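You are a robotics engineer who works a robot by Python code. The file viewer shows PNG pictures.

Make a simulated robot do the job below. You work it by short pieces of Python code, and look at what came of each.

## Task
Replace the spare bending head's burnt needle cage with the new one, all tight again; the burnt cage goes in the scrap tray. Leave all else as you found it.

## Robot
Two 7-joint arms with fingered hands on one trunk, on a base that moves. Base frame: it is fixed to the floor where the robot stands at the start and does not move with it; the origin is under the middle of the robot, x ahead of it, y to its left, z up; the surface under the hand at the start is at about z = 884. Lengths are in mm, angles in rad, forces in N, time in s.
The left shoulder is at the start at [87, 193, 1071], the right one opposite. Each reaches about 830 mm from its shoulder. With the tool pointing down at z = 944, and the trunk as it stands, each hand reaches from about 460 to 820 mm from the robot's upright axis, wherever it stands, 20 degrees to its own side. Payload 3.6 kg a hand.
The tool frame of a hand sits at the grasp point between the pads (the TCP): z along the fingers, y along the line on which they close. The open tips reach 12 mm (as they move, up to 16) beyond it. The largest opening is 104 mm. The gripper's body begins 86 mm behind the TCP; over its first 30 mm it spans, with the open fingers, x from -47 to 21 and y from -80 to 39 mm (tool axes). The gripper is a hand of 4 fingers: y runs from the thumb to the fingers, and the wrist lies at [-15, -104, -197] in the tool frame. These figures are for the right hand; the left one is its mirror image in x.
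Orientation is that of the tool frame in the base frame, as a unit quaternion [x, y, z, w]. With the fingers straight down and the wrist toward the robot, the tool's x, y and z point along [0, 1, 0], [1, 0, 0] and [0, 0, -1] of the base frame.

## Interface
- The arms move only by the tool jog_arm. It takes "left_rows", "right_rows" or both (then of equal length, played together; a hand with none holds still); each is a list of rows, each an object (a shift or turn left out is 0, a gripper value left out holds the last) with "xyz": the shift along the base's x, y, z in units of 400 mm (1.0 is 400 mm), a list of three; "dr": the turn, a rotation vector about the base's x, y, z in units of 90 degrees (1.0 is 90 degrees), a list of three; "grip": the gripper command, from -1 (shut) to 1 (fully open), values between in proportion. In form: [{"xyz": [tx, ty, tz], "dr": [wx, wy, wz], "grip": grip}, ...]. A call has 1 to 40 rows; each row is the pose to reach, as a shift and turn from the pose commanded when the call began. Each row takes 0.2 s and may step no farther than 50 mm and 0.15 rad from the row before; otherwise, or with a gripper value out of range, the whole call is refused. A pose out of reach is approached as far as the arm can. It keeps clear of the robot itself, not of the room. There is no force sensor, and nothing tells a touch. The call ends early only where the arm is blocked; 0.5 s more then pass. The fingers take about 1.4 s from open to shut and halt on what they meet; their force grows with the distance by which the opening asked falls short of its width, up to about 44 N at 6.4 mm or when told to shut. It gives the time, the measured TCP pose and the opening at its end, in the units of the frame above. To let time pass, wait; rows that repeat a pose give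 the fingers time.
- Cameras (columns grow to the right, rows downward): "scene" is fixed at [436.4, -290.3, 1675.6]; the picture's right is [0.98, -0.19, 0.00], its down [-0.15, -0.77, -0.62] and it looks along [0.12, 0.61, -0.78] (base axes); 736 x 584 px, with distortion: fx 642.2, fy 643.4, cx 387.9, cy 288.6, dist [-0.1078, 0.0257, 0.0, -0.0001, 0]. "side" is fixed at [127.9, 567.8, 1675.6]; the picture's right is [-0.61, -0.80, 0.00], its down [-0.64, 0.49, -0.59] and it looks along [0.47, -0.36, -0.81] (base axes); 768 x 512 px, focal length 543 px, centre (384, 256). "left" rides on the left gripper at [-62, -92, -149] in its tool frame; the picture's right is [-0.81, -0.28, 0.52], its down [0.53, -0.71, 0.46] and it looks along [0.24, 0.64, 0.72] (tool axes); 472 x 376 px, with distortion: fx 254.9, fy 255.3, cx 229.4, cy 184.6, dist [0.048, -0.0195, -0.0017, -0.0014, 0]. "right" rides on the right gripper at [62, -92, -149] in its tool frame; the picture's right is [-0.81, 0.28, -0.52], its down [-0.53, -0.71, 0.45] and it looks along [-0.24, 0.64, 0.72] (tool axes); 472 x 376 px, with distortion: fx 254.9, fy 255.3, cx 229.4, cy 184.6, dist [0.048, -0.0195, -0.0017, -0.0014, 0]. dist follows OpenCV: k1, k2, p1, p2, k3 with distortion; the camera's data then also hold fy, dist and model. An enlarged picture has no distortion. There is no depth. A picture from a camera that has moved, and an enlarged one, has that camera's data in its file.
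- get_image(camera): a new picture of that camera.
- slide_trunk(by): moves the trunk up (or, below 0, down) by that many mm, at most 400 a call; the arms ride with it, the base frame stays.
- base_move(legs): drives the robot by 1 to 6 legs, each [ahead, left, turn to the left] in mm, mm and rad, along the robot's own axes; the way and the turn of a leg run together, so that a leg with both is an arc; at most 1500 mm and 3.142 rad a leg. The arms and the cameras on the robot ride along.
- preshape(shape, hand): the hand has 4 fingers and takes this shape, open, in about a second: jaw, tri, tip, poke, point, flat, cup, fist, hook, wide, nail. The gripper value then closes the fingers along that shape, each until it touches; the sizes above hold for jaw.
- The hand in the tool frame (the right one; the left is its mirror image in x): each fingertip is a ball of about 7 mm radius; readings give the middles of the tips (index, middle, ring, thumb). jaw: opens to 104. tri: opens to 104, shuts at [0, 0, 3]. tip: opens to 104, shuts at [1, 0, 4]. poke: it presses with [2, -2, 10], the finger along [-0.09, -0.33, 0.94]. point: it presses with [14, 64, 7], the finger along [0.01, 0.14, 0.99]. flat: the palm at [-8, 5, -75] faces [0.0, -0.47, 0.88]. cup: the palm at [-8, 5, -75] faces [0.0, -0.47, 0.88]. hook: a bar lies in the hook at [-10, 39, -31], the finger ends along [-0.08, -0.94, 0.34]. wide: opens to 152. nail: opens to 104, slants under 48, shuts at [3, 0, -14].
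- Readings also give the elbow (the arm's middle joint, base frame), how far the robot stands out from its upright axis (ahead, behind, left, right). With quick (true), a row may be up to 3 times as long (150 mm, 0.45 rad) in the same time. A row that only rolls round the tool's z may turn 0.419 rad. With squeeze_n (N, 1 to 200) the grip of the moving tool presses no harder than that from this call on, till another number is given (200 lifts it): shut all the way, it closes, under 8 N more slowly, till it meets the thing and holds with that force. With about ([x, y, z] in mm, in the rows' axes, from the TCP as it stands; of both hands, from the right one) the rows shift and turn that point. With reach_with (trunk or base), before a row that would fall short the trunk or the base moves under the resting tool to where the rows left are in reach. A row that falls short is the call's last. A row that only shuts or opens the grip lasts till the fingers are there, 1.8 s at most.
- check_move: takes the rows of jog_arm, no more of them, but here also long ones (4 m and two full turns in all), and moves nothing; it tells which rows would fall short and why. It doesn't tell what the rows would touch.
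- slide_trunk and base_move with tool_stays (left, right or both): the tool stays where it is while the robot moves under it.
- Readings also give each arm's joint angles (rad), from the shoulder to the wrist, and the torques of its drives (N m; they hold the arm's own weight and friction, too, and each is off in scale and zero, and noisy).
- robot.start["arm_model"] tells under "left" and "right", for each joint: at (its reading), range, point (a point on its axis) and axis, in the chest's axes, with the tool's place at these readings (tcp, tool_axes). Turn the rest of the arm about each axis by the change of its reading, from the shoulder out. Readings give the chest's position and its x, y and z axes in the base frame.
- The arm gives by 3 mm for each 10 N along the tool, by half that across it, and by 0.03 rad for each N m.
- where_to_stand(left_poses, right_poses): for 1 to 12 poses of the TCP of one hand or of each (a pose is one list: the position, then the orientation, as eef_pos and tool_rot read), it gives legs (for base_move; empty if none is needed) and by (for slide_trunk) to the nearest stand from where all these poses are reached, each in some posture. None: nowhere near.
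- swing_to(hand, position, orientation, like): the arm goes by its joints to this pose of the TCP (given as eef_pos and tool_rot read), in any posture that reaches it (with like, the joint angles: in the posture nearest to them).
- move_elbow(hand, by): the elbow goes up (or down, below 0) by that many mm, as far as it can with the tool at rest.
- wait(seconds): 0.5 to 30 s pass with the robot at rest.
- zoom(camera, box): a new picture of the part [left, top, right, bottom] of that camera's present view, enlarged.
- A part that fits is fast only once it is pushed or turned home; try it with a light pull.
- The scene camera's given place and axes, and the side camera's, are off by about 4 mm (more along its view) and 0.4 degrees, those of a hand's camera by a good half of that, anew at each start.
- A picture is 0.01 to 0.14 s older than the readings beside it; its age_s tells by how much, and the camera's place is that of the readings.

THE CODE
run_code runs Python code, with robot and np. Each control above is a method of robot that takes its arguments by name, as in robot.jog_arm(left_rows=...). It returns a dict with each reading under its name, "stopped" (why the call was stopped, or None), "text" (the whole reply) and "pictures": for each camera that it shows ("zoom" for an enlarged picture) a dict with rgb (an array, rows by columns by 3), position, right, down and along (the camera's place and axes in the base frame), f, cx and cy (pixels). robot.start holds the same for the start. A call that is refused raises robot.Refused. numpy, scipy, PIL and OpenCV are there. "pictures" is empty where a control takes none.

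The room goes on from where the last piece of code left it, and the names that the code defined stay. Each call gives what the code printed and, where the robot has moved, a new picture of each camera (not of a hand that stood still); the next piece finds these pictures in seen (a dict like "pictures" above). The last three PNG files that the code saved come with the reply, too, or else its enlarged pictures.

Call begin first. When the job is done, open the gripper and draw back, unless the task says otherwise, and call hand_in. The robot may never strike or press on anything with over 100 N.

Request:
begin()

```text
The code runs in /workdir/runs/start0.
t: 0.0
left_eef_pos: [348.9, 485.8, 1096.8]
left_tool_rot: [0.708, 0.707, 0.0, 0.0]
left_width: 103.7
left_shape: jaw
left_fingertips: [[-6.2, 57.5, 2.8], [10.7, 58.2, 3.2], [27.3, 60.2, -0.1], [-0.9, -59.7, 2.0]]
left_joint angles: [0.183, 1.421, 1.4, 1.829, 1.585, -1.913, 0.119]
left_joint torques: [4.02, 12.53, 5.73, 0.37, -0.04, 0.59, 0.01]
left_elbow: [84.9, 506.5, 1052.7]
right_eef_pos: [417.0, 41.9, 1183.4]
right_tool_rot: [0.707, 0.707, 0.0, 0.001]
right_width: 103.8
right_shape: jaw
right_fingertips: [[6.3, 57.8, 2.9], [-11.0, 58.8, 4.5], [-27.6, 59.3, 0.7], [-0.4, -58.9, 2.7]]
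right_joint angles: [2.738, 0.201, -1.122, 1.689, -1.599, 2.011, -1.677]
right_joint torques: [11.63, 0.94, 5.78, -2.03, -0.53, 0.1, -0.03]
right_elbow: [344.3, -229.6, 1248.6]
trunk travel left (down, up): [-300.0, 236.0]
robot x, y, heading: [-1.3, -1.9, -0.001]
stands out: [494.0, 284.0, 583.0, 294.0]
chest position: [70.7, -0.2, 1082.2]
chest axes: [[0.8266, 0.0, -0.5628], [0.0, 1.0, 0.0], [0.5628, 0.0, 0.8266]]
at 0 s; pictures: scene, right, left, side
```

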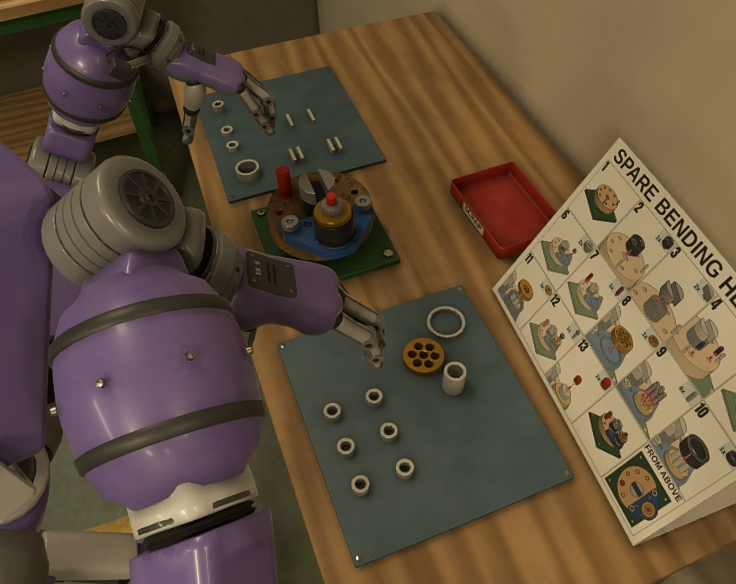

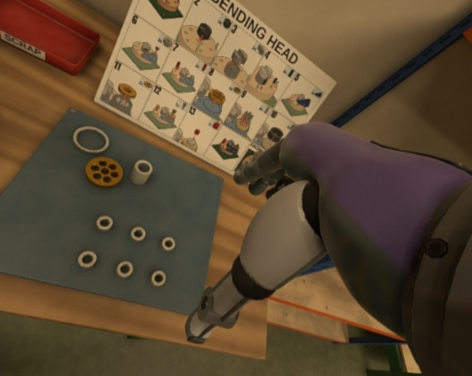

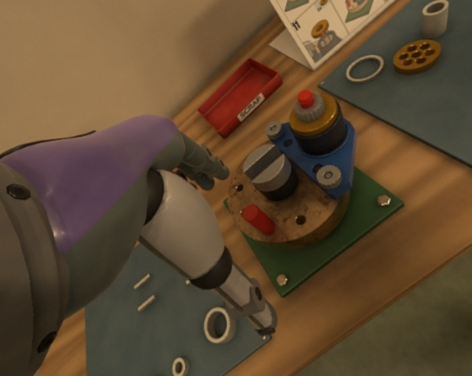

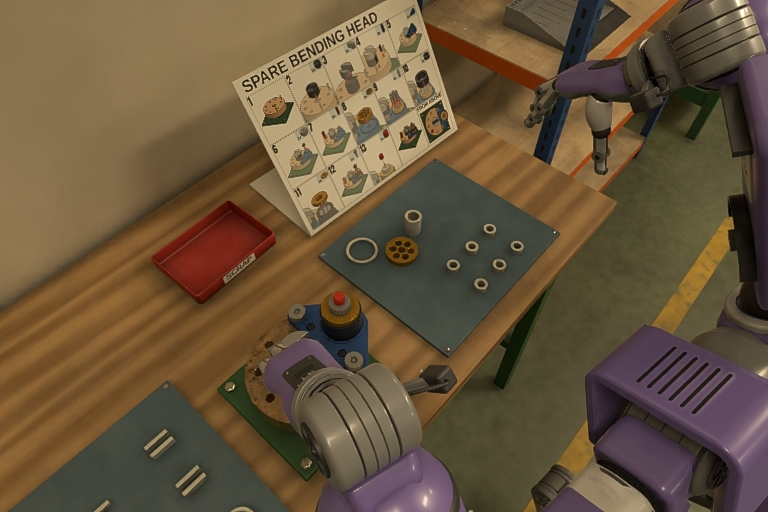

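```python
r=robot.zoom(camera="side", box=[225,0,465,240])
r=robot.zoom(camera="scene", box=[490,130,736,550])
r=robot.zoom(camera="scene", box=[240,150,410,290])
import time
```

```text
at 0 s; pictures: 002_zoom.png, 003_zoom.png, 004_zoom.png
```

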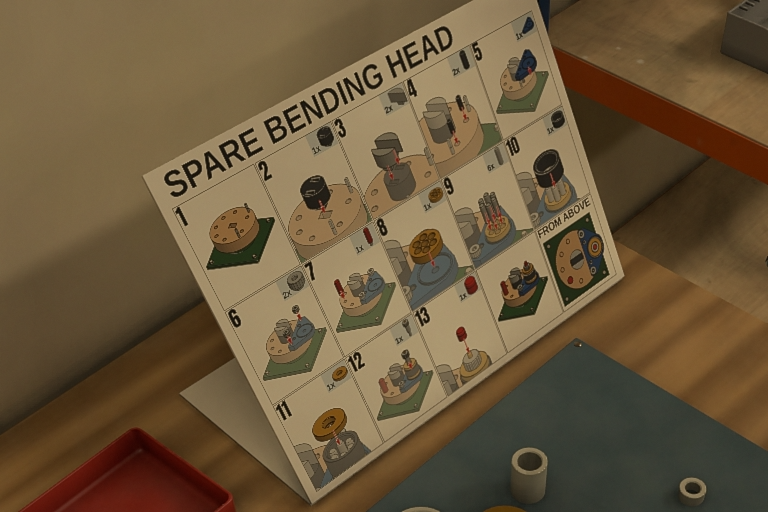

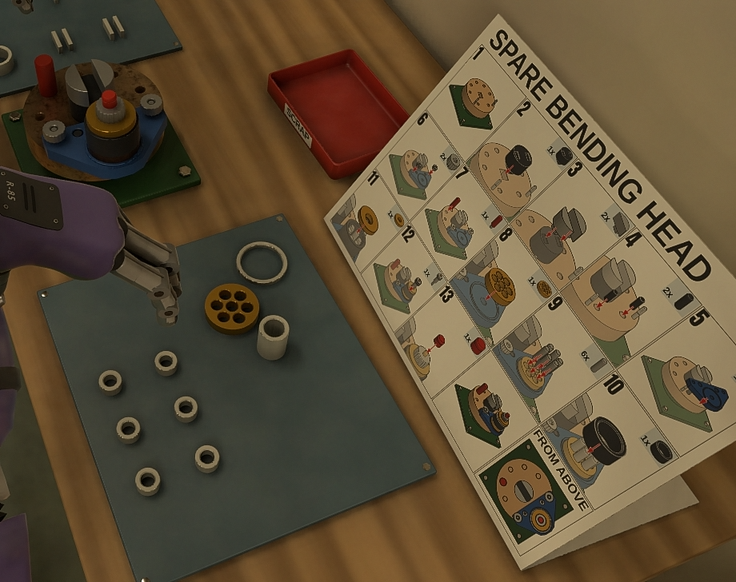

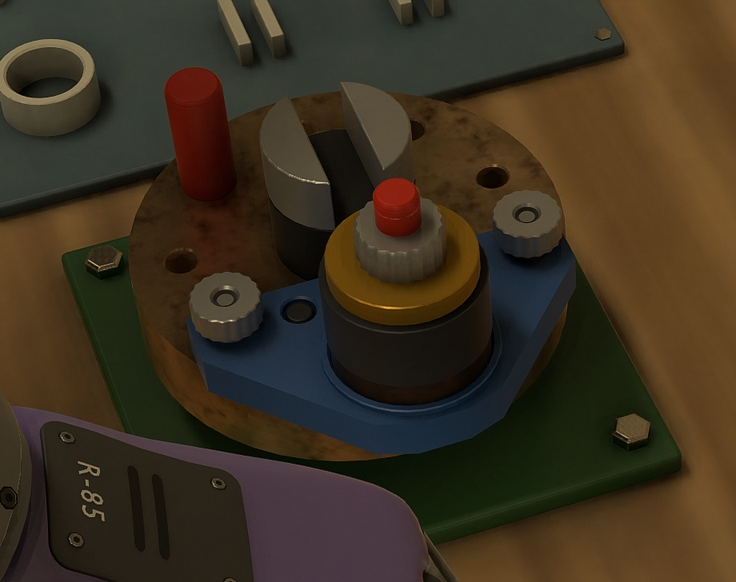

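```python
r=robot.zoom(camera="side", box=[335,70,455,150])
r=robot.zoom(camera="side", box=[295,135,415,215])
r=robot.zoom(camera="scene", box=[570,300,700,410])
```

```text
at 0 s; pictures: 005_zoom.png, 006_zoom.png, 007_zoom.png
```

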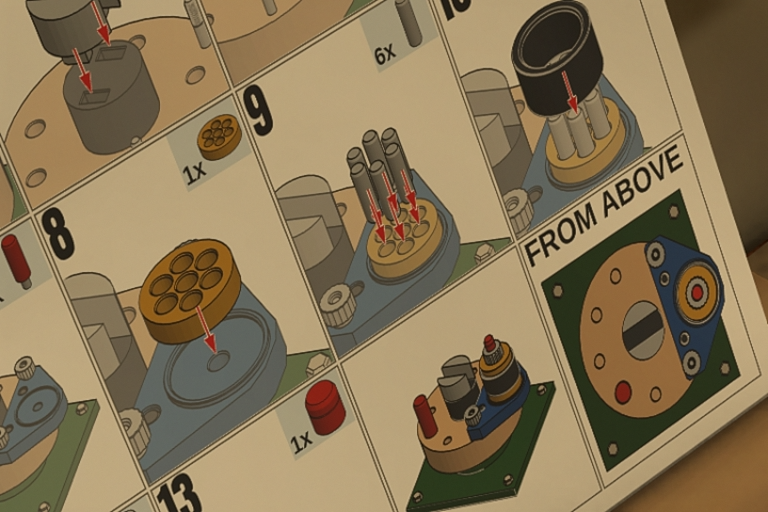

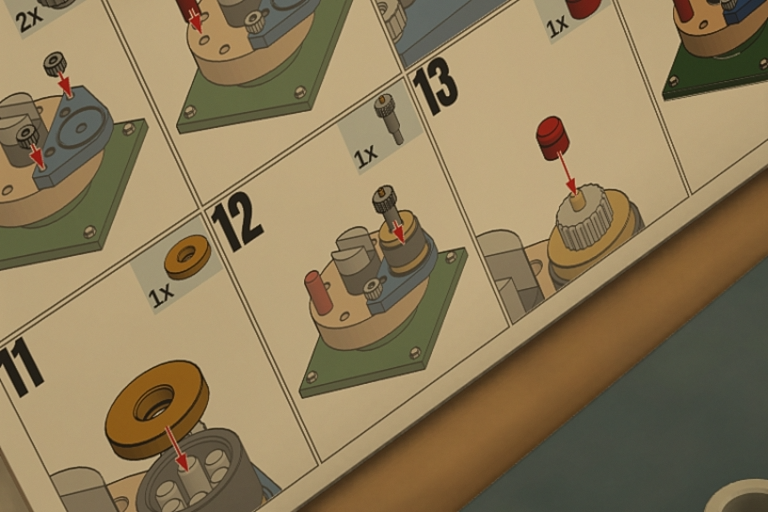

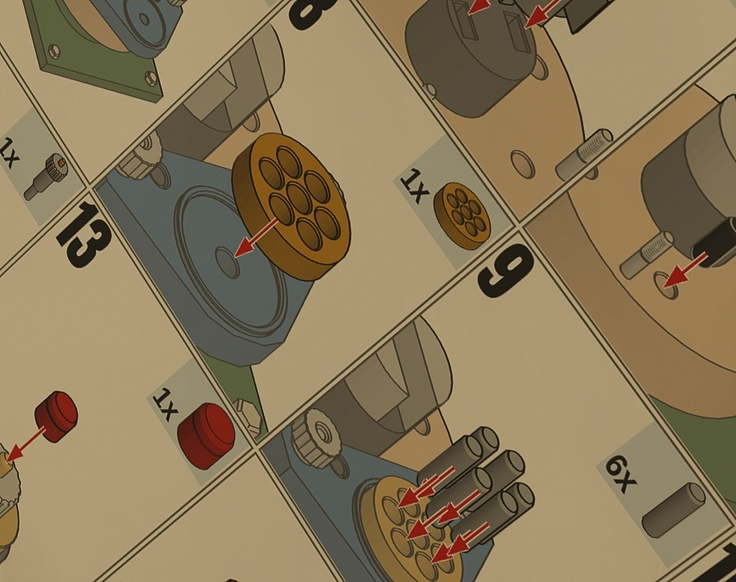

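```python
r=robot.zoom(camera="scene", box=[490,250,620,420])
r=robot.zoom(camera="scene", box=[580,370,736,540])
r=robot.zoom(camera="scene", box=[190,60,390,210])
```

```text
at 0 s; pictures: 008_zoom.png, 009_zoom.png, 010_zoom.png
```

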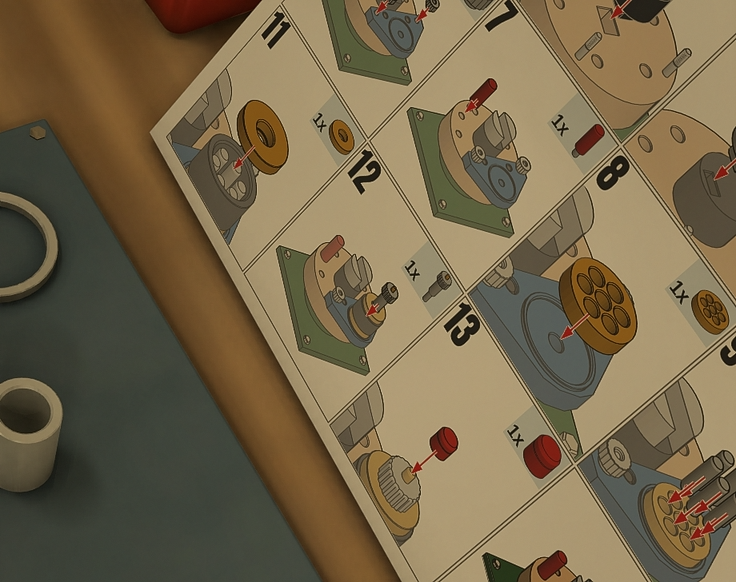

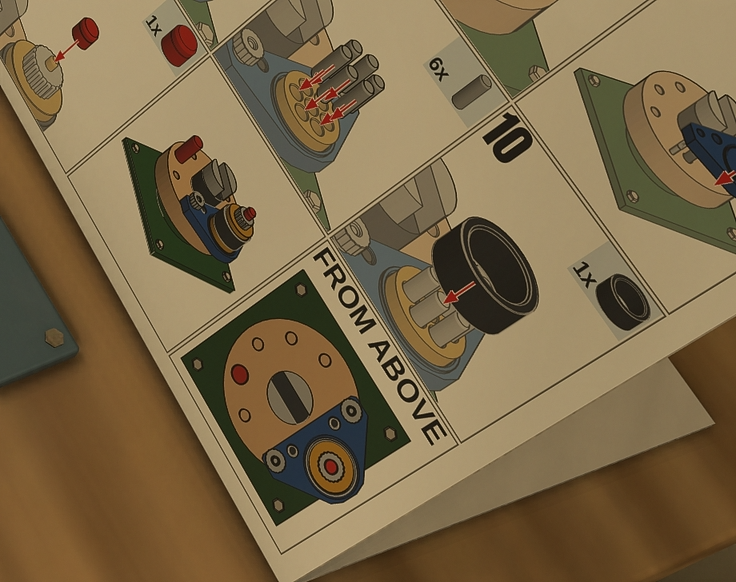

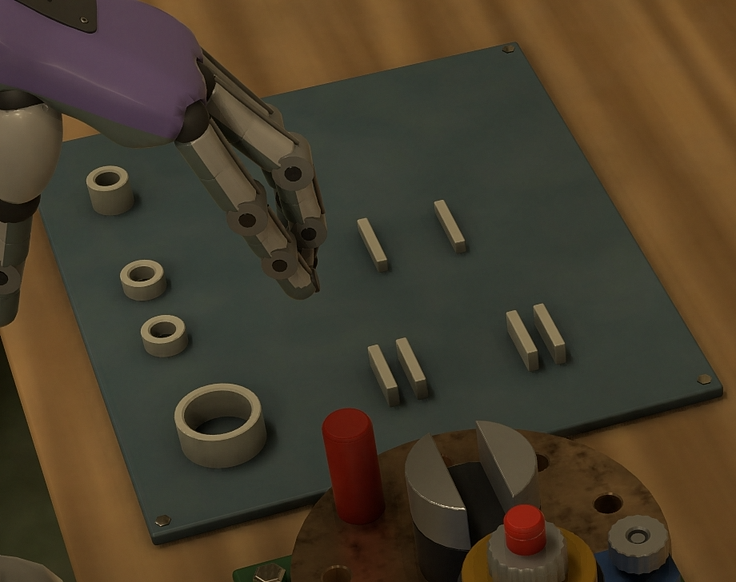

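```python
import cv2, json, os
from PIL import Image, ImageDraw
from scipy.spatial.transform import Rotation as R
np.set_printoptions(precision=2, suppress=True, linewidth=160)
print(robot.start.keys())
for k,p in robot.start['pictures'].items():
    print(k,{a:b for a,b in p.items() if a!='rgb'})
print(robot.start['arm_model'])
def Z(cam,box):
    return robot.zoom(camera=cam,box=box)['pictures']['zoom']
a=Z('side',[280,270,400,380])
print({k:v for k,v in a.items() if k!='rgb'})
b=Z('side',[330,190,540,310])
c=Z('scene',[310,290,490,510])
```

```text
dict_keys(['stopped', 'text', 't', 'left_eef_pos', 'left_tool_rot', 'left_width', 'left_shape', 'left_fingertips', 'left_joint angles', 'left_joint torques', 'left_elbow', 'right_eef_pos', 'right_tool_rot', 'right_width', 'right_shape', 'right_fingertips', 'right_joint angles', 'right_joint torques', 'right_elbow', 'trunk travel left (down, up)', 'robot x, y, heading', 'stands out', 'chest position', 'chest axes', 'pictures', 'arm_model'])
scene {'position': array([ 436.4, -290.3, 1675.6]), 'right': array([ 0.98, -0.19,  0.  ]), 'down': array([-0.15, -0.77, -0.62]), 'along': array([ 0.12,  0.61, -0.78]), 'f': 642.2, 'cx': 387.9, 'cy': 288.6, 'fy': 643.4, 'dist': array([-0.11,  0.03,  0.  , -0.  ,  0.  ]), 'model': 'radial', 'age_s': 0.017}
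right {'position': array([ 325.1,  103.2, 1331.8]), 'right': array([ 0.27, -0.81,  0.52]), 'down': array([-0.71, -0.53, -0.46]), 'along': array([ 0.65, -0.24, -0.72]), 'f': 254.9, 'cx': 229.4, 'cy': 184.6, 'fy': 255.3, 'dist': array([ 0.05, -0.02, -0.  , -0.  ,  0.  ]), 'model': 'radial', 'age_s': 0.04}
left {'position': array([ 254.1,  424.8, 1244.6]), 'right': array([-0.27, -0.81, -0.52]), 'down': array([-0.71,  0.53, -0.46]), 'along': array([ 0.65,  0.24, -0.72]), 'f': 254.9, 'cx': 229.4, 'cy': 184.6, 'fy': 255.3, 'dist': array([ 0.05, -0.02, -0.  , -0.  ,  0.  ]), 'model': 'radial', 'age_s': 0.046}
side {'position': array([ 127.9,  567.8, 1675.6]), 'right': array([-0.61, -0.8 ,  0.  ]), 'down': array([-0.64,  0.49, -0.59]), 'along': array([ 0.47, -0.36, -0.81]), 'f': 543.0, 'cx': 384.0, 'cy': 256.0, 'age_s': 0.045}
{'left': {'at': [0.18343, 1.42122, 1.39923, 1.82998, 1.58528, -1.91253, 0.11816], 'range': [[-1.15192, 2.96706], [-0.40143, 2.56563], [-2.56563, 2.56563], [0.03491, 2.51327], [-2.86234, 2.86234], [-2.00713, 2.00713], [-3.00197, 3.00197]], 'point': [[20.0, 124.6, 0.0], [20.0, 192.6, 0.0], [22.5, 285.2, -13.7], [28.2, 505.4, -16.9], [27.4, 524.1, 78.0], [24.1, 502.3, 272.6], [76.2, 502.3, 254.9]], 'axis': [[0.0, -1.0, 0.0], [0.9832, 0.0, 0.1825], [-0.0272, -0.9888, 0.1465], [0.9996, -0.0255, 0.0137], [0.0165, 0.1115, -0.9936], [-0.0382, -0.993, -0.1121], [-0.9469, 0.0002, 0.3216]], 'slides': [False, False, False, False, False, False, False], 'tcp': [221.5, 487.2, 168.3], 'tool_axes': [[0.0003, 1.0, 0.0004], [0.8267, -0.0005, 0.5627], [0.5627, 0.0002, -0.8267]]}, 'right': {'at': [2.73912, 0.20089, -1.12294, 1.68965, -1.59837, 2.00992, -1.67744], 'range': [[-1.15192, 2.96706], [-0.40143, 2.56563], [-2.56563, 2.56563], [0.03491, 2.51327], [-2.86234, 2.86234], [-2.00713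, 2.00713], [-3.00197, 3.00197]], 'point': [[20.0, -124.6, 0.0], [20.0, -192.6, 0.0], [55.9, -211.3, 84.4], [130.2, -229.1, 291.1], [106.0, -148.8, 339.1], [33.3, 27.6, 383.4], [85.4, 27.5, 365.8]], 'axis': [[0.0, -1.0, 0.0], [0.9201, 0.0, -0.3917], [0.3838, -0.1996, 0.9016], [-0.8632, -0.4242, 0.2735], [-0.3711, 0.9007, 0.2258], [-0.3183, 0.1051, -0.9422], [0.9473, -0.0015, -0.3202]], 'slides': [False, False, False, False, False, False, False], 'tcp': [230.8, 42.2, 279.3], 'tool_axes': [[0.0009, 1.0, -0.0018], [0.8259, 0.0003, 0.5639], [0.5639, -0.002, -0.8259]]}}
{'position': array([ 127.9,  567.8, 1675.6]), 'right': array([-0.61, -0.8 ,  0.  ]), 'down': array([-0.64,  0.49, -0.59]), 'along': array([ 0.47, -0.36, -0.81]), 'f': 2527.3, 'cx': 588.8, 'cy': -65.2, 'age_s': 0.045}
at 0 s; pictures: 011_zoom.png, 012_zoom.png, 013_zoom.png
```

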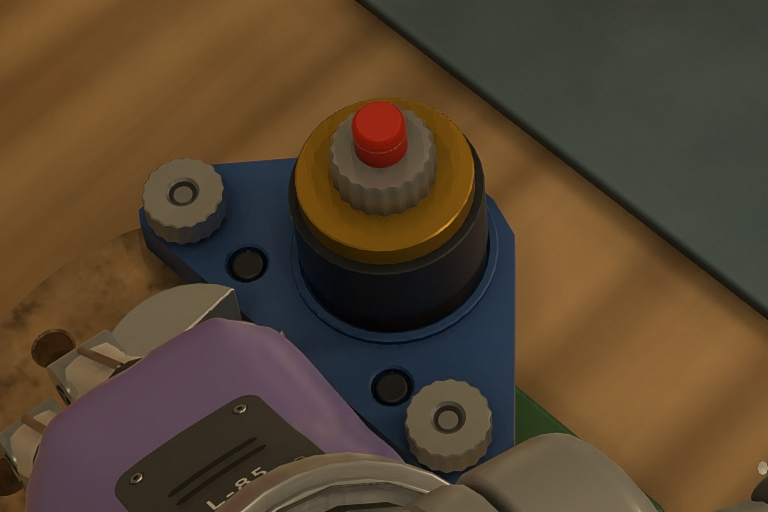

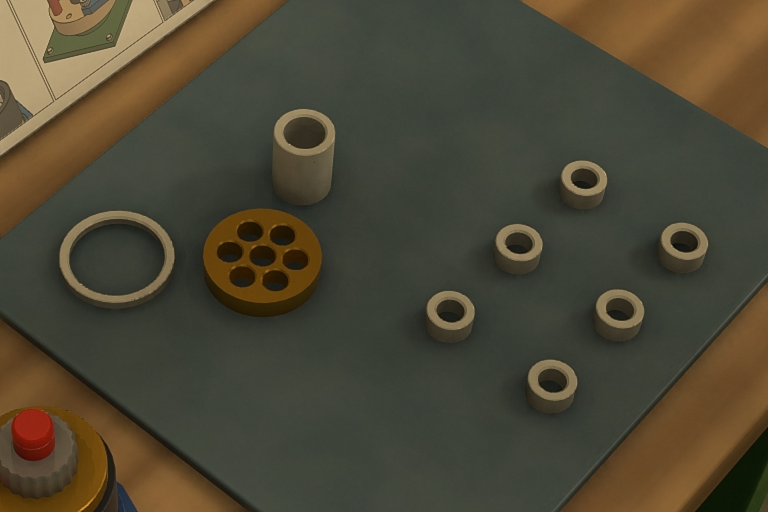

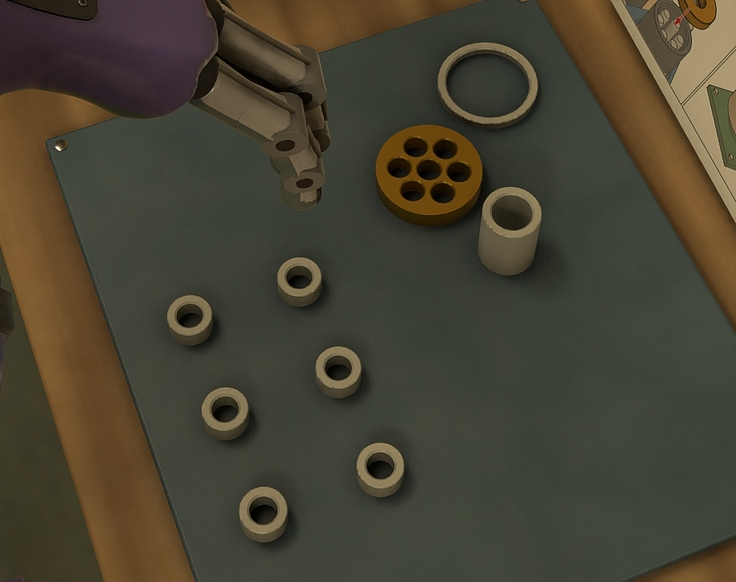

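```python
np.set_printoptions(precision=4, suppress=True, linewidth=160)
print({k:v for k,v in a.items() if k!='rgb'})
def camK(p):
    K=np.array([[p['f'],0,p['cx']],[0,p.get('fy',p['f']),p['cy']],[0,0,1.]])
    d=np.array(p.get('dist',[0,0,0,0,0]),float)
    Rm=np.array([p['right'],p['down'],p['along']],float)
    U,S,Vt=np.linalg.svd(Rm); Rm=U@Vt
    return K,d,Rm,np.array(p['position'],float)
def ray(p,uv):
    K,d,Rm,o=camK(p)
    x=cv2.undistortPoints(np.array([[uv]],float),K,d)[0,0]
    v=Rm.T@np.array([x[0],x[1],1.]); return o,v/np.linalg.norm(v)
def proj(p,X):
    K,d,Rm,o=camK(p)
    X=np.atleast_2d(np.array(X,float))
    Y=(X-o)@Rm.T
    uv,_=cv2.projectPoints(Y.reshape(-1,1,3),np.zeros(3),np.zeros(3),K,d)
    return uv.reshape(-1,2)
def onz(p,uv,z):
    o,v=ray(p,uv); return o+v*(z-o[2])/v[2]
def tri(*obs):
    A=np.zeros((3,3));B=np.zeros(3);rs=[]
    for p,uv in obs:
        o,v=ray(p,uv);M=np.eye(3)-np.outer(v,v);A+=M;B+=M@o;rs.append((o,M))
    X=np.linalg.solve(A,B)
    return X,[round(float(np.linalg.norm(M@(X-o))),2) for o,M in rs]
pts={'ring':((117,257),(488,82)),'cage':((263,255),(429,169)),'tube':((304,131),(511,209)),
'h1':((450,308),(299,275)),'h2':((552,378),(190,314)),'h3':((518,242),(338,366)),'h4':((619,307),(225,407)),'h5':((583,177),(381,464)),'h6':((684,240),(263,508))}
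for k,(u,v) in pts.items(): print(k,*tri((b,u),(c,v)))
d=Z('scene',[240,150,410,290])
for k,u,v in [('cap',(379,121),(396,193)),('nutR',(182,192),(526,214)),('nutL',(448,419),(225,297)),('dowel',(391,386),(298,310))]:
    print(k,*tri((a,u),(d,v)))
```

```text
{'position': array([ 127.9,  567.8, 1675.6]), 'right': array([-0.606 , -0.7955,  0.    ]), 'down': array([-0.6409,  0.4882, -0.5924]), 'along': array([ 0.4712, -0.359 , -0.8057]), 'f': 2527.3, 'cx': 588.8, 'cy': -65.2, 'age_s': 0.045}
ring [626.368 241.469 888.501] [3.3, 3.3]
cage [578.8988 186.4884 895.4639] [2.87, 2.87]
tube [609.9081 136.6221 924.8079] [2.63, 2.63]
h1 [497.7562 135.3526 896.7258] [2.22, 2.22]
h2 [438.5823 124.0272 896.3827] [2.25, 2.25]
h3 [507.9834  81.2718 895.5222] [2.22, 2.22]
h4 [448.7639  70.0206 896.3666] [2.04, 2.04]
h5 [518.6423  26.6496 895.2959] [2.17, 2.17]
h6 [458.7227  15.6464 896.1548] [2.13, 2.13]
cap [ 482.4908  377.6993 1045.7123] [2.6, 2.6]
nutR [533.4004 423.4472 983.2921] [2.67, 2.67]
nutL [418.5648 401.9378 983.3558] [2.76, 2.76]
dowel [444.3556 405.6783 967.9006] [2.5, 2.5]
at 0 s; pictures: 014_zoom.png
```

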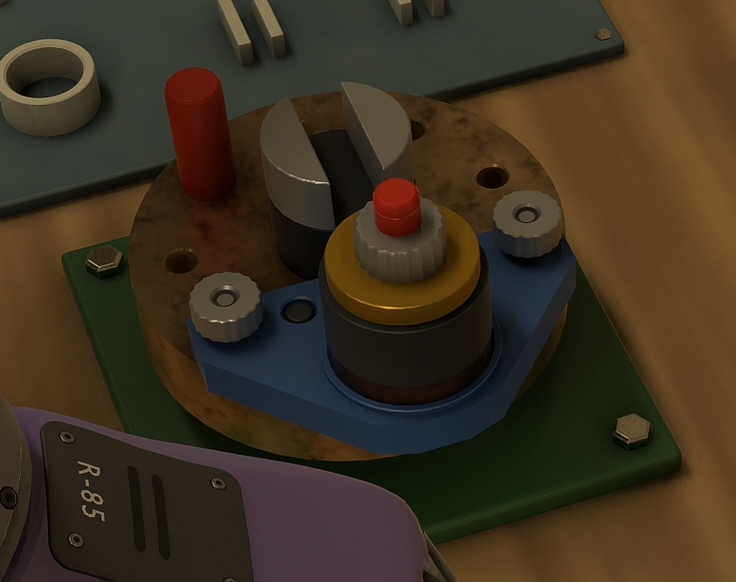

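```python
np.set_printoptions(precision=2, suppress=True, linewidth=160)
S=dict(robot.start)
def upd(r):
    for k,v in r.items():
        if k not in('pictures',): S[k]=v
    if r.get('stopped'): print('STOPPED:',r['stopped'])
    return r
def pos(h): return np.array(S[h+'_eef_pos'],float)
def rot(h): return R.from_quat(S[h+'_tool_rot'])
R0=R.from_matrix(np.array([[0,1,0],[1,0,0],[0,0,-1.]]).T)
def yawR(deg,tilt=0,roll=0):
    # tilt: about tool x ; roll: about tool y
    return R.from_euler('z',deg,degrees=True)*R0*R.from_euler('xy',[tilt,roll],degrees=True)
def yaw_of(h):
    y=rot(h).as_matrix()[:,1]; return np.degrees(np.arctan2(y[1],y[0]))
def mkrows(dp,dr,step=40,astep=0.12,grip=None,nmin=1):
    n=int(max(nmin,np.ceil(np.linalg.norm(dp)/step),np.ceil(np.linalg.norm(dr)/astep)))
    rows=[]
    for i in range(1,n+1):
        w={'xyz':list(map(float,np.array(dp)*i/n/400)),'dr':list(map(float,np.array(dr)*i/n/(np.pi/2)))}
        if grip is not None: w['grip']=float(grip)
        rows.append(w)
    return rows
def chk(h,p,Rr):
    dp=np.array(p)-pos(h); dr=(Rr*rot(h).inv()).as_rotvec()
    r=robot.check_move(**{h+'_rows':[{'xyz':list(map(float,dp/400)),'dr':list(map(float,dr/(np.pi/2)))}]})
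    return r
sc=robot.start['pictures']['scene']; sd=robot.start['pictures']['side']
for n,u,v in [('tray c1',(451,180),(200,302)),('tray c2',(513,163),(153,258)),('tray c3',(500,246),(275,234))]:
    print(n,*tri((sc,u),(sd,v)))
print('table corner',onz(sd,(616,203),880), 'edge',onz(sd,(440,415),880), onz(sc,(320,580),880),onz(sc,(170,80),880))
print('sheet',onz(sd,(312,235),880),onz(sd,(457,129),880), tri((sd,(233,82)),(sc,(619,138))))
for p in [(482,378,1050),(482,378,980),(440,124,910),(459,16,910),(626,241,900),(610,137,950),(770,430,930)]:
    for y in (0,):
        print(p,y,chk('left',p,yawR(y))['text'][:400])
```

```text
tray c1 [702.66 526.32 899.94] [9.06, 9.06]
tray c2 [829.73 550.94 902.24] [4.77, 4.77]
tray c3 [741.32 353.53 908.89] [5.26, 5.26]
table corner [ 420.31 -226.39  880.  ] edge [307.52 325.6  880.  ] [394.04 -87.23 880.  ] [198.33 992.5  880.  ]
sheet [713.7  290.94 880.  ] [ 771.47 -124.04  880.  ] (array([ 864.13,  312.81, 1142.77]), [3.06, 3.06])
(482, 378, 1050) 0 every row is in reach
left fingertips at the last pose, as now bent (base frame): [[539.0, 374.0, 1046.0], [540.0, 391.0, 1045.0], [541.0, 408.0, 1049.0], [422.0, 379.0, 1047.0]]
(482, 378, 980) 0 every row is in reach
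left fingertips at the last pose, as now bent (base frame): [[539.0, 374.0, 976.0], [540.0, 391.0, 975.0], [541.0, 408.0, 979.0], [422.0, 379.0, 977.0]]
(440, 124, 910) 0 every row is in reach
left fingertips at the last pose, as now bent (base frame): [[497.0, 120.0, 906.0], [498.0, 137.0, 905.0], [499.0, 154.0, 909.0], [380.0, 125.0, 907.0]]
(459, 16, 910) 0 left hand would fall short: row 1 (row 1: joint 2 at its end (1 is at the shoulder); short by 21.0 mm and 0.0 rad; another posture of the arm reaches the last pose; with reach_with the robot looks for a place from which the rows are in reach)
left fingertips at the last pose, as now bent (base frame): [[516.0, 12.0, 906.0], [517.0, 29.0, 905.0], [518.0, 46.0, 909.0], [399.0, 17.0, 907.0]]
(626, 241, 900) 0 every row is in reach
left fingertips at the last pose, as now bent (base frame): [[683.0, 237.0, 896.0], [684.0, 254.0, 895.0], [685.0, 271.0, 899.0], [566.0, 242.0, 897.0]]
(610, 137, 950) 0 every row is in reach
left fingertips at the last pose, as now bent (base frame): [[667.0, 133.0, 946.0], [668.0, 150.0, 945.0], [669.0, 167.0, 949.0], [550.0, 138.0, 947.0]]
(770, 430, 930) 0 left hand would fall short: row 1 (row 1: joint 2 at its end (1 is at the shoulder); short by 43.0 mm and 0.0 rad; no clear posture reaches the last pose from here; it does with the base 100.0 mm ahead and 0.0 to the left; it does with the tool turned by [0.367, -0.367, 0.0] rad about the base axes; with reach_with the robot looks for a place from which the rows are in reach)
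left fingertips at th
at 0 s; pictures: scene, side
```

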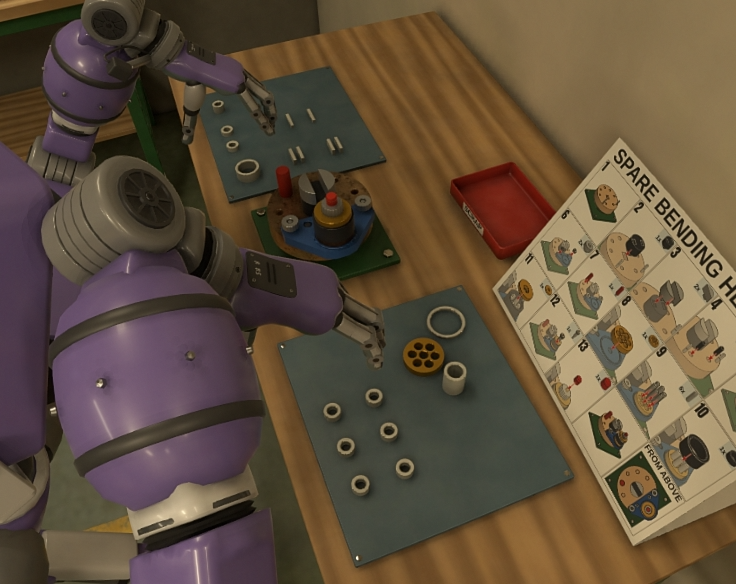

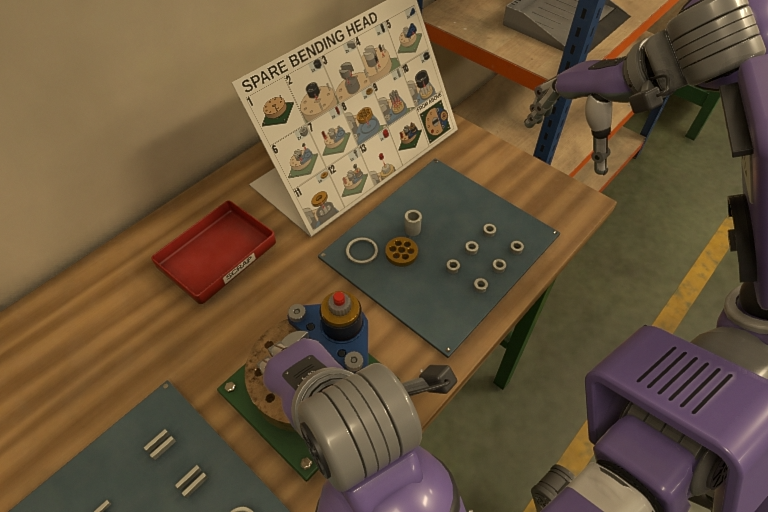

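```python
from scipy.optimize import least_squares
AM=robot.start['arm_model']
def fk(h,q,chest=None):
    m=AM[h]; Rc=np.eye(3); t=np.zeros(3); pts=[]
    for i in range(7):
        ax=np.array(m['axis'][i]);ax=ax/np.linalg.norm(ax);p=np.array(m['point'][i])
        pts.append(Rc@p+t)
        Ri=R.from_rotvec(ax*(q[i]-m['at'][i])).as_matrix()
        t=t+Rc@(p-Ri@p); Rc=Rc@Ri
    P=Rc@np.array(m['tcp'])+t; T=Rc@np.array(m['tool_axes']).T
    cp,ca=chest if chest else (np.array(S['chest position']),np.array(S['chest axes']).T)
    return ca@P+cp, ca@T, [ca@x+cp for x in pts]
for h in('left','right'):
    P,T,pp=fk(h,S[h+'_joint angles']); print(P,pos(h),R.from_matrix(T).as_quat(),pp[3],S[h+'_elbow'])
def ik(h,p,Rr,q0=None,chest=None,w=3):
    rg=np.array(AM[h]['range']); mid=rg.mean(1); half=(rg[:,1]-rg[:,0])/2
    q0=np.clip(np.array(S[h+'_joint angles'] if q0 is None else q0),rg[:,0]+1e-3,rg[:,1]-1e-3)
    def f(q):
        P,T,_=fk(h,q,chest)
        return np.r_[P-p,300*(R.from_matrix(T)*Rr.inv()).as_rotvec(),w*((q-mid)/half)**4]
    s=least_squares(f,q0,bounds=(rg[:,0],rg[:,1]),max_nfev=60)
    e=f(s.x); return s.x,np.linalg.norm(e[:6]),np.min(np.minimum(s.x-rg[:,0],rg[:,1]-s.x))
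for p in [(482,378,1030),(482,378,990),(440,124,920),(459,16,920)]:
    print(p)
    for sg in(1,-1):
        q=None
        for y in range(0,sg*181,sg*30):
            q,e,m=ik('left',np.array(p),yawR(y),q)
            print('  ',y,round(e,1),round(m,2),q, fk('left',q)[2][3])
            if e>5:break
```

```text
[ 348.38  487.27 1096.66] [ 348.9  485.8 1096.8] [ 0.71  0.71 -0.    0.  ] [  84.44  505.2  1052.31] [84.9, 506.5, 1052.7]
[ 418.89   41.8  1183.18] [ 417.    41.9 1183.4] [ 0.71  0.71 -0.    0.  ] [ 342.34 -229.35 1249.28] [344.3, -229.6, 1248.6]
(482, 378, 1030)
   0 0.0 0.57 [ 0.63  1.85  0.28  1.95  1.67 -1.17  0.48] [ 111.77  490.13 1165.54]
   30 0.0 0.48 [ 0.51  2.01  0.35  2.03  1.48 -1.3   1.17] [ 126.91  470.86 1209.06]
   60 0.0 0.38 [ 0.31  2.18  0.48  1.98  1.51 -1.52  1.71] [ 166.58  439.74 1246.21]
   90 0.0 0.22 [ 0.14  2.34  0.55  1.8   1.68 -1.73  2.14] [ 211.61  404.94 1264.73]
   120 0.1 0.1 [-0.    2.47  0.55  1.55  1.91 -1.89  2.49] [ 250.57  375.72 1265.65]
   150 0.1 0.0 [-0.11  2.55  0.49  1.28  2.18 -2.01  2.81] [ 279.94  354.55 1257.4 ]
   180 35.6 0.0 [-0.13  2.57  0.27  1.07  2.5  -2.01  3.  ] [ 285.57  355.86 1250.21]
   0 0.0 0.57 [ 0.63  1.85  0.28  1.95  1.67 -1.17  0.48] [ 111.77  490.13 1165.54]
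   -30 0.0 0.73 [ 0.21  1.73  0.76  1.75  1.93 -1.27 -0.22] [ 132.86  497.32 1126.95]
   -60 0.0 0.55 [-0.19  1.82  1.1   1.49  2.22 -1.46 -0.85] [ 168.9   488.24 1134.21]
   -90 0.0 0.28 [-0.31  2.    1.11  1.22  2.42 -1.73 -1.4 ] [ 217.09  464.73 1155.61]
   -120 0.1 0.02 [-0.32  2.22  0.93  1.    2.54 -1.99 -1.95] [ 263.24  426.42 1182.53]
   -150 6.8 0.0 [-0.16  2.57  0.23  0.98  2.81 -2.01 -2.73] [ 290.41  356.84 1243.78]
(482, 378, 990)
   0 0.0 0.5 [ 0.69  1.81  0.13  2.01  1.58 -1.1   0.52] [ 109.    494.85 1149.96]
   30 0.0 0.42 [ 0.48  1.97  0.28  2.1   1.38 -1.25  1.24] [ 129.65  477.04 1194.93]
   60 0.0 0.42 [ 0.25  2.15  0.45  2.04  1.43 -1.48  1.79] [ 174.14  446.77 1232.  ]
   90 0.0 0.25 [ 0.07  2.31  0.54  1.86  1.63 -1.68  2.22] [ 220.71  412.73 1249.36]
   120 0.1 0.13 [-0.07  2.43  0.56  1.61  1.87 -1.83  2.56] [ 258.43  384.36 1249.94]
   150 0.1 0.05 [-0.16  2.51  0.51  1.34  2.15 -1.94  2.87] [ 285.35  364.91 1241.78]
   180 31.9 0.0 [-0.24  2.57  0.31  1.02  2.49 -2.    3.  ] [ 304.43  354.96 1227.77]
   0 0.0 0.5 [ 0.69  1.81  0.13  2.01  1.58 -1.1   0.52] [ 109.    494.85 1149.96]
   -30 0.0 0.7 [ 0.2   1.67  0.7   1.81  1.87 -1.2  -0.22] [ 126.82  501.11 1107.33]
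   -60 0.0 0.63 [-0.23  1.78  1.05  1.55  2.2  -1.37 -0.88] [ 161.61  492.78 1120.31]
   -90 0.0 0.36 [-0.38  1.96  1.11  1.29  2.4  -1.65 -1.43] [ 211.71  471.7  1139.46]
   -120 0.1 0.1 [-0.39  2.17  0.94  1.08  2.5  -1.91 -1.97] [ 259.58  436.57 1165.13]
   -150 0.3 0.0 [-0.29  2.42  0.55  1.01  2.59 -2.01 -2.59] [ 292.26  387.83 1204.97]
   -180 6.5 0.0 [-0.24  2.48  0.53  1.16  2.38 -2.01 -3.  ] [ 294.05  372.84 1222.14]
(440, 124, 920)
   0 0.1 0.06 [-0.4   2.26  1.15  2.45  1.16 -1.31  1.64] [ 278.11  416.01 1179.38]
   30 0.1 0.09 [-0.45  2.48  1.22  2.37  1.31 -1.64  2.18] [ 319.9   363.69 1192.28]
   60 7.7 0.0 [-0.69  2.57  1.45  2.21  1.46 -2.01  2.59] [ 354.64  338.09 1144.88]
   0 0.1 0.06 [-0.4   2.26  1.15  2.45  1.16 -1.31  1.64] [ 278.11  416.01 1179.38]
   -30 0.1 0.12 [-0.32  2.1   1.03  2.4   1.29 -0.92  0.94] [ 238.99  448.76 1168.13]
   -60 0.0 0.29 [-0.35  2.07  1.01  2.23  1.8  -0.76  0.  ] [ 234.08  455.31 1157.6 ]
   -90 0.0 0.44 [-0.54  2.13  1.2   2.01  2.21 -0.98 -0.79] [ 262.14  443.29 1139.18]
   -120 0.0 0.29 [-0.67  2.27  1.31  1.79  2.38 -1.3  -1.31] [ 301.9   412.58 1131.23]
   -150 0.1 0.12 [-0.7   2.44  1.33  1.63  2.41 -1.6  -1.73] [ 337.06  371.12 1132.93]
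   -180 2.5 0.0 [-0.85  2.57  1.54  1.58  2.24 -1.93 -2.02] [ 362.86  337.9  1103.42]
(459, 16, 920)
   0 13.9 0.0 [-0.8   2.57  1.57  2.27  1.1  -1.6   1.68] [ 360.64  337.89 1118.65]
   0 13.9 0.0 [-0.8   2.57  1.57  2.27  1.1  -1.6   1.68] [ 360.64  337.89 1118.65]
at 0 s; pictures: none, as the robot has not moved
```

```python
rc=robot.start['pictures']['right']
print('green leg',onz(sd,(692,137),0), 'table leg', onz(sd,(500,387),0))
for z in (0,200,400,600,800,1000,1200):
    print(z,'shelf corner',onz(sd,(645,140),z),'upright',onz(sd,(545,158),z),onz(sd,(592,0),z),'rc',onz(rc,(400,340),z),onz(rc,(310,265),z),onz(rc,(470,10),z))
e=Z('side',[420,0,768,232]); e2=Z('right',[236,188,472,376])
```

```text
green leg [  792.2 -1706.2     0. ] table leg [ 458.47 -158.45    0.  ]
0 shelf corner [  909.68 -1518.69     0.  ] upright [ 1104.38 -1069.93     0.  ] [ 1850.8  -2277.62     0.  ] rc [ 1139.03 -2120.31     0.  ] [ 1289.01 -1158.14     0.  ] [-32870.21  15489.48      0.  ]
200 shelf corner [  816.37 -1269.65   200.  ] upright [ 987.82 -874.45  200.  ] [ 1645.15 -1937.99   200.  ] rc [ 1016.8 -1786.4   200. ] [1144.25 -968.72  200.  ] [-27885.18  13178.88    200.  ]
400 shelf corner [  723.05 -1020.6    400.  ] upright [ 871.27 -678.97  400.  ] [ 1439.51 -1598.36   400.  ] rc [  894.57 -1452.49   400.  ] [ 999.5 -779.3  400. ] [-22900.15  10868.28    400.  ]
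600 shelf corner [ 629.74 -771.56  600.  ] upright [ 754.72 -483.49  600.  ] [ 1233.86 -1258.73   600.  ] rc [  772.34 -1118.58   600.  ] [ 854.75 -589.89  600.  ] [-17915.12   8557.68    600.  ]
800 shelf corner [ 536.43 -522.52  800.  ] upright [ 638.17 -288.01  800.  ] [1028.22 -919.1   800.  ] rc [ 650.11 -784.67  800.  ] [ 710.   -400.47  800.  ] [-12930.09   6247.08    800.  ]
1000 shelf corner [ 443.11 -273.47 1000.  ] upright [ 521.61  -92.53 1000.  ] [ 822.57 -579.47 1000.  ] rc [ 527.88 -450.76 1000.  ] [ 565.24 -211.05 1000.  ] [-7945.06  3936.49  1000.  ]
1200 shelf corner [ 349.8   -24.43 1200.  ] upright [ 405.06  102.95 1200.  ] [ 616.93 -239.84 1200.  ] rc [ 405.65 -116.85 1200.  ] [ 420.49  -21.63 1200.  ] [-2960.03  1625.89  1200.  ]
at 0 s; pictures: 023_zoom.png, 024_zoom.png
```

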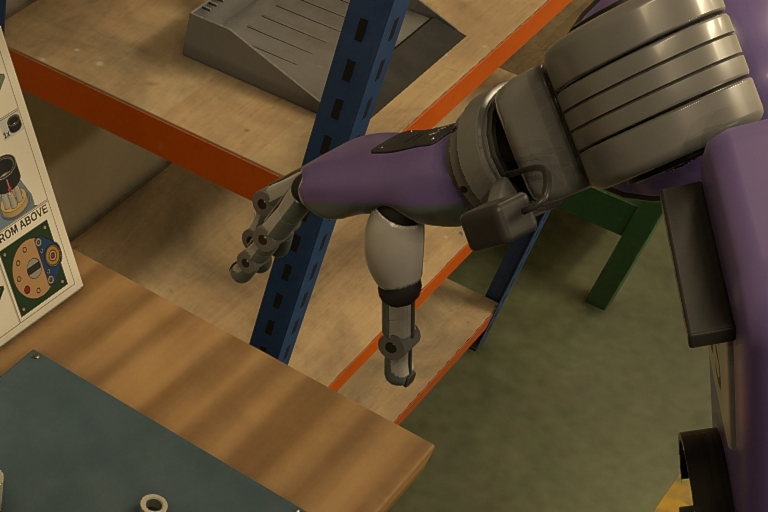

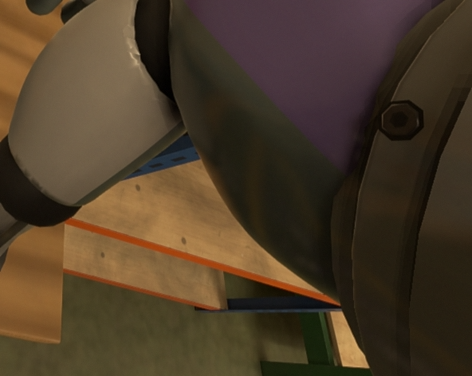

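```python
def goto(h,p=None,Rr=None,grip=None,step=40,astep=0.12,nmin=1,**kw):
    dp=np.zeros(3) if p is None else np.array(p,float)-pos(h)
    dr=np.zeros(3) if Rr is None else (Rr*rot(h).inv()).as_rotvec()
    rows=mkrows(dp,dr,step,astep,grip,nmin)
    assert len(rows)<=40
    return upd(robot.jog_arm(**{h+'_rows':rows},**kw))
def rel(h,dp=(0,0,0),dr=(0,0,0),grip=None,step=40,astep=0.12,nmin=1,**kw):
    rows=mkrows(np.array(dp,float),np.array(dr,float),step,astep,grip,nmin)
    return upd(robot.jog_arm(**{h+'_rows':rows},**kw))
def st(h='left'):
    M=rot(h).as_matrix()
    print(h,'t',S['t'],'pos',pos(h),'yaw %.1f'%yaw_of(h),'zax',np.round(M[:,2],3).tolist(),'w',S[h+'_width'],'q',np.array(S[h+'_joint angles']))
print(chk('right',(340,-380,1090),yawR(0))['text'])
r=goto('right',(340,-380,1090),yawR(0)); print(r['text']); print(r['pictures'].keys())
```

```text
every row is in reach
right fingertips at the last pose, as now bent (base frame): [[399.0, -374.0, 1086.0], [400.0, -391.0, 1085.0], [400.0, -408.0, 1089.0], [282.0, -380.0, 1087.0]]
t: 2.9
left_eef_pos: [348.9, 486.1, 1096.6]
left_tool_rot: [0.708, 0.707, 0.0, 0.0]
left_width: 103.7
left_shape: jaw
left_fingertips: [[-6.2, 57.5, 2.8], [10.7, 58.2, 3.2], [27.3, 60.2, -0.1], [-0.9, -59.7, 2.0]]
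left_joint angles: [0.185, 1.424, 1.401, 1.827, 1.587, -1.915, 0.119]
left_joint torques: [3.57, 12.67, 5.2, 0.56, -0.03, 0.63, -0.05]
left_elbow: [84.9, 506.5, 1052.7]
right_eef_pos: [341.8, -380.4, 1089.6]
right_tool_rot: [0.707, 0.707, 0.0, 0.001]
right_width: 103.8
right_shape: jaw
right_fingertips: [[6.3, 57.8, 2.9], [-11.0, 58.8, 4.5], [-27.6, 59.3, 0.7], [-0.4, -58.9, 2.7]]
right_joint angles: [2.513, 1.696, -0.995, 2.169, -1.382, 1.775, -2.639]
right_joint torques: [3.72, -5.55, 5.39, -1.21, -0.31, -0.37, 0.0]
right_elbow: [67.8, -506.1, 1077.9]
right joints allow a turn about the tool's z of: [0.349, -0.349]
trunk travel left (down, up): [-300.0, 236.0]
robot x, y, heading: [-1.3, -1.9, -0.001]
stands out: [424.0, 284.0, 584.0, 571.0]
chest position: [70.5, 0.5, 1081.2]
chest axes: [[0.826, -0.0001, -0.5637], [0.0, 1.0, -0.0001], [0.5637, 0.0001, 0.826]]
dict_keys([])
at 3 s; pictures: scene, right, side
```

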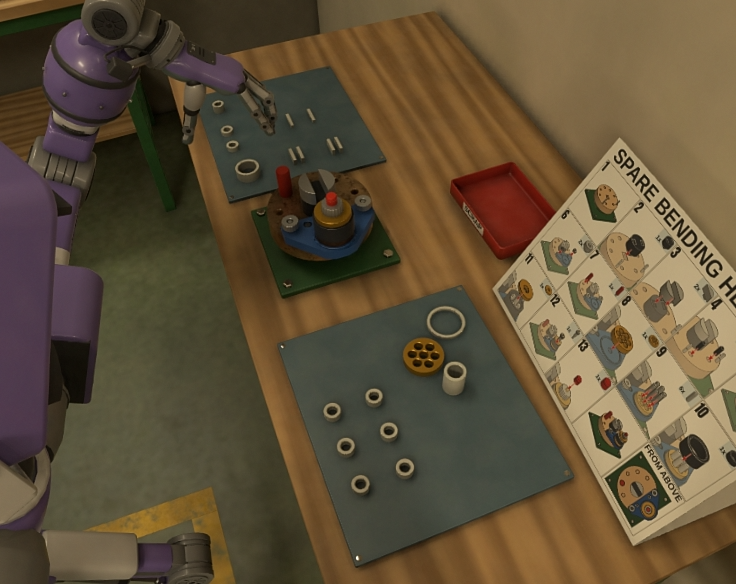

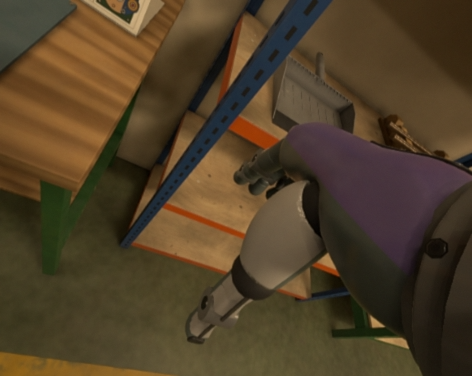

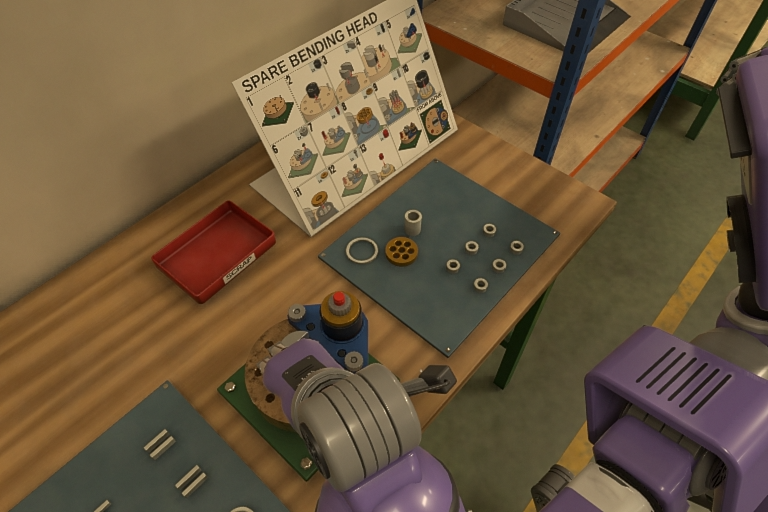

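```python
import pickle
REF={}
def zoomat(cam,X,mag=6,view=None):
    # zoom on a 3D point
    v=view if view is not None else robot.get_image(camera=cam)['pictures'][cam] if cam in('left','right') else robot.start['pictures'][cam]
    H,W=v['rgb'].shape[:2]; u=proj(v,X)[0]; w=W/mag; hh=H/mag
    l=min(max(u[0]-w/2,0),W-w); t=min(max(u[1]-hh/2,0),H-hh)
    r=robot.zoom(camera=cam,box=[int(round(l)),int(round(t)),int(round(l+w)),int(round(t+hh))]); upd(r)
    p=r['pictures']['zoom']; p['cam']=cam
    for h in('left','right'): p[h]=(pos(h),rot(h).as_quat())
    return p
REF['scene_head']=zoomat('scene',(482,378,1000))
REF['side_head']=zoomat('side',(482,378,1000))
r=goto('left',(450,260,1110),yawR(0)); st()
print(r['text'])
```

```text
left t 4.8 pos [ 449.2  261.7 1109.8] yaw -0.1 zax [-0.003, 0.0, -1.0] w 103.7 q [ 0.02  1.95  1.27  2.06  1.69 -1.53  0.85]
t: 4.8
left_eef_pos: [449.2, 261.7, 1109.8]
left_tool_rot: [0.708, 0.707, -0.001, -0.001]
left_width: 103.7
left_shape: jaw
left_fingertips: [[-6.2, 57.5, 2.8], [10.7, 58.2, 3.2], [27.3, 60.2, -0.1], [-0.9, -59.7, 2.0]]
left_joint angles: [0.017, 1.95, 1.269, 2.065, 1.693, -1.531, 0.85]
left_joint torques: [8.54, 6.5, 6.48, -2.24, -0.48, 0.49, -0.12]
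left_elbow: [170.3, 472.6, 1183.6]
right_eef_pos: [341.6, -380.3, 1089.6]
right_tool_rot: [0.707, 0.707, 0.0, 0.001]
right_width: 103.8
right_shape: jaw
right_fingertips: [[6.3, 57.8, 2.9], [-11.0, 58.8, 4.5], [-27.6, 59.3, 0.7], [-0.4, -58.9, 2.7]]
right_joint angles: [2.508, 1.703, -1.002, 2.176, -1.386, 1.766, -2.641]
right_joint torques: [3.62, -4.63, 5.27, -1.34, -0.27, -0.49, 0.02]
right_elbow: [68.1, -504.2, 1079.8]
left joints allow a turn about the tool's z of: [2.269, -1.571]
trunk travel left (down, up): [-300.0, 236.0]
robot x, y, heading: [-1.3, -1.9, -0.001]
stands out: [525.0, 284.0, 542.0, 571.0]
chest position: [70.2, 0.8, 1083.1]
chest axes: [[0.8274, -0.0001, -0.5616], [0.0, 1.0, -0.0002], [0.5616, 0.0001, 0.8274]]
at 5 s; pictures: scene, left, side, 028_zoom.png, 029_zoom.png
```

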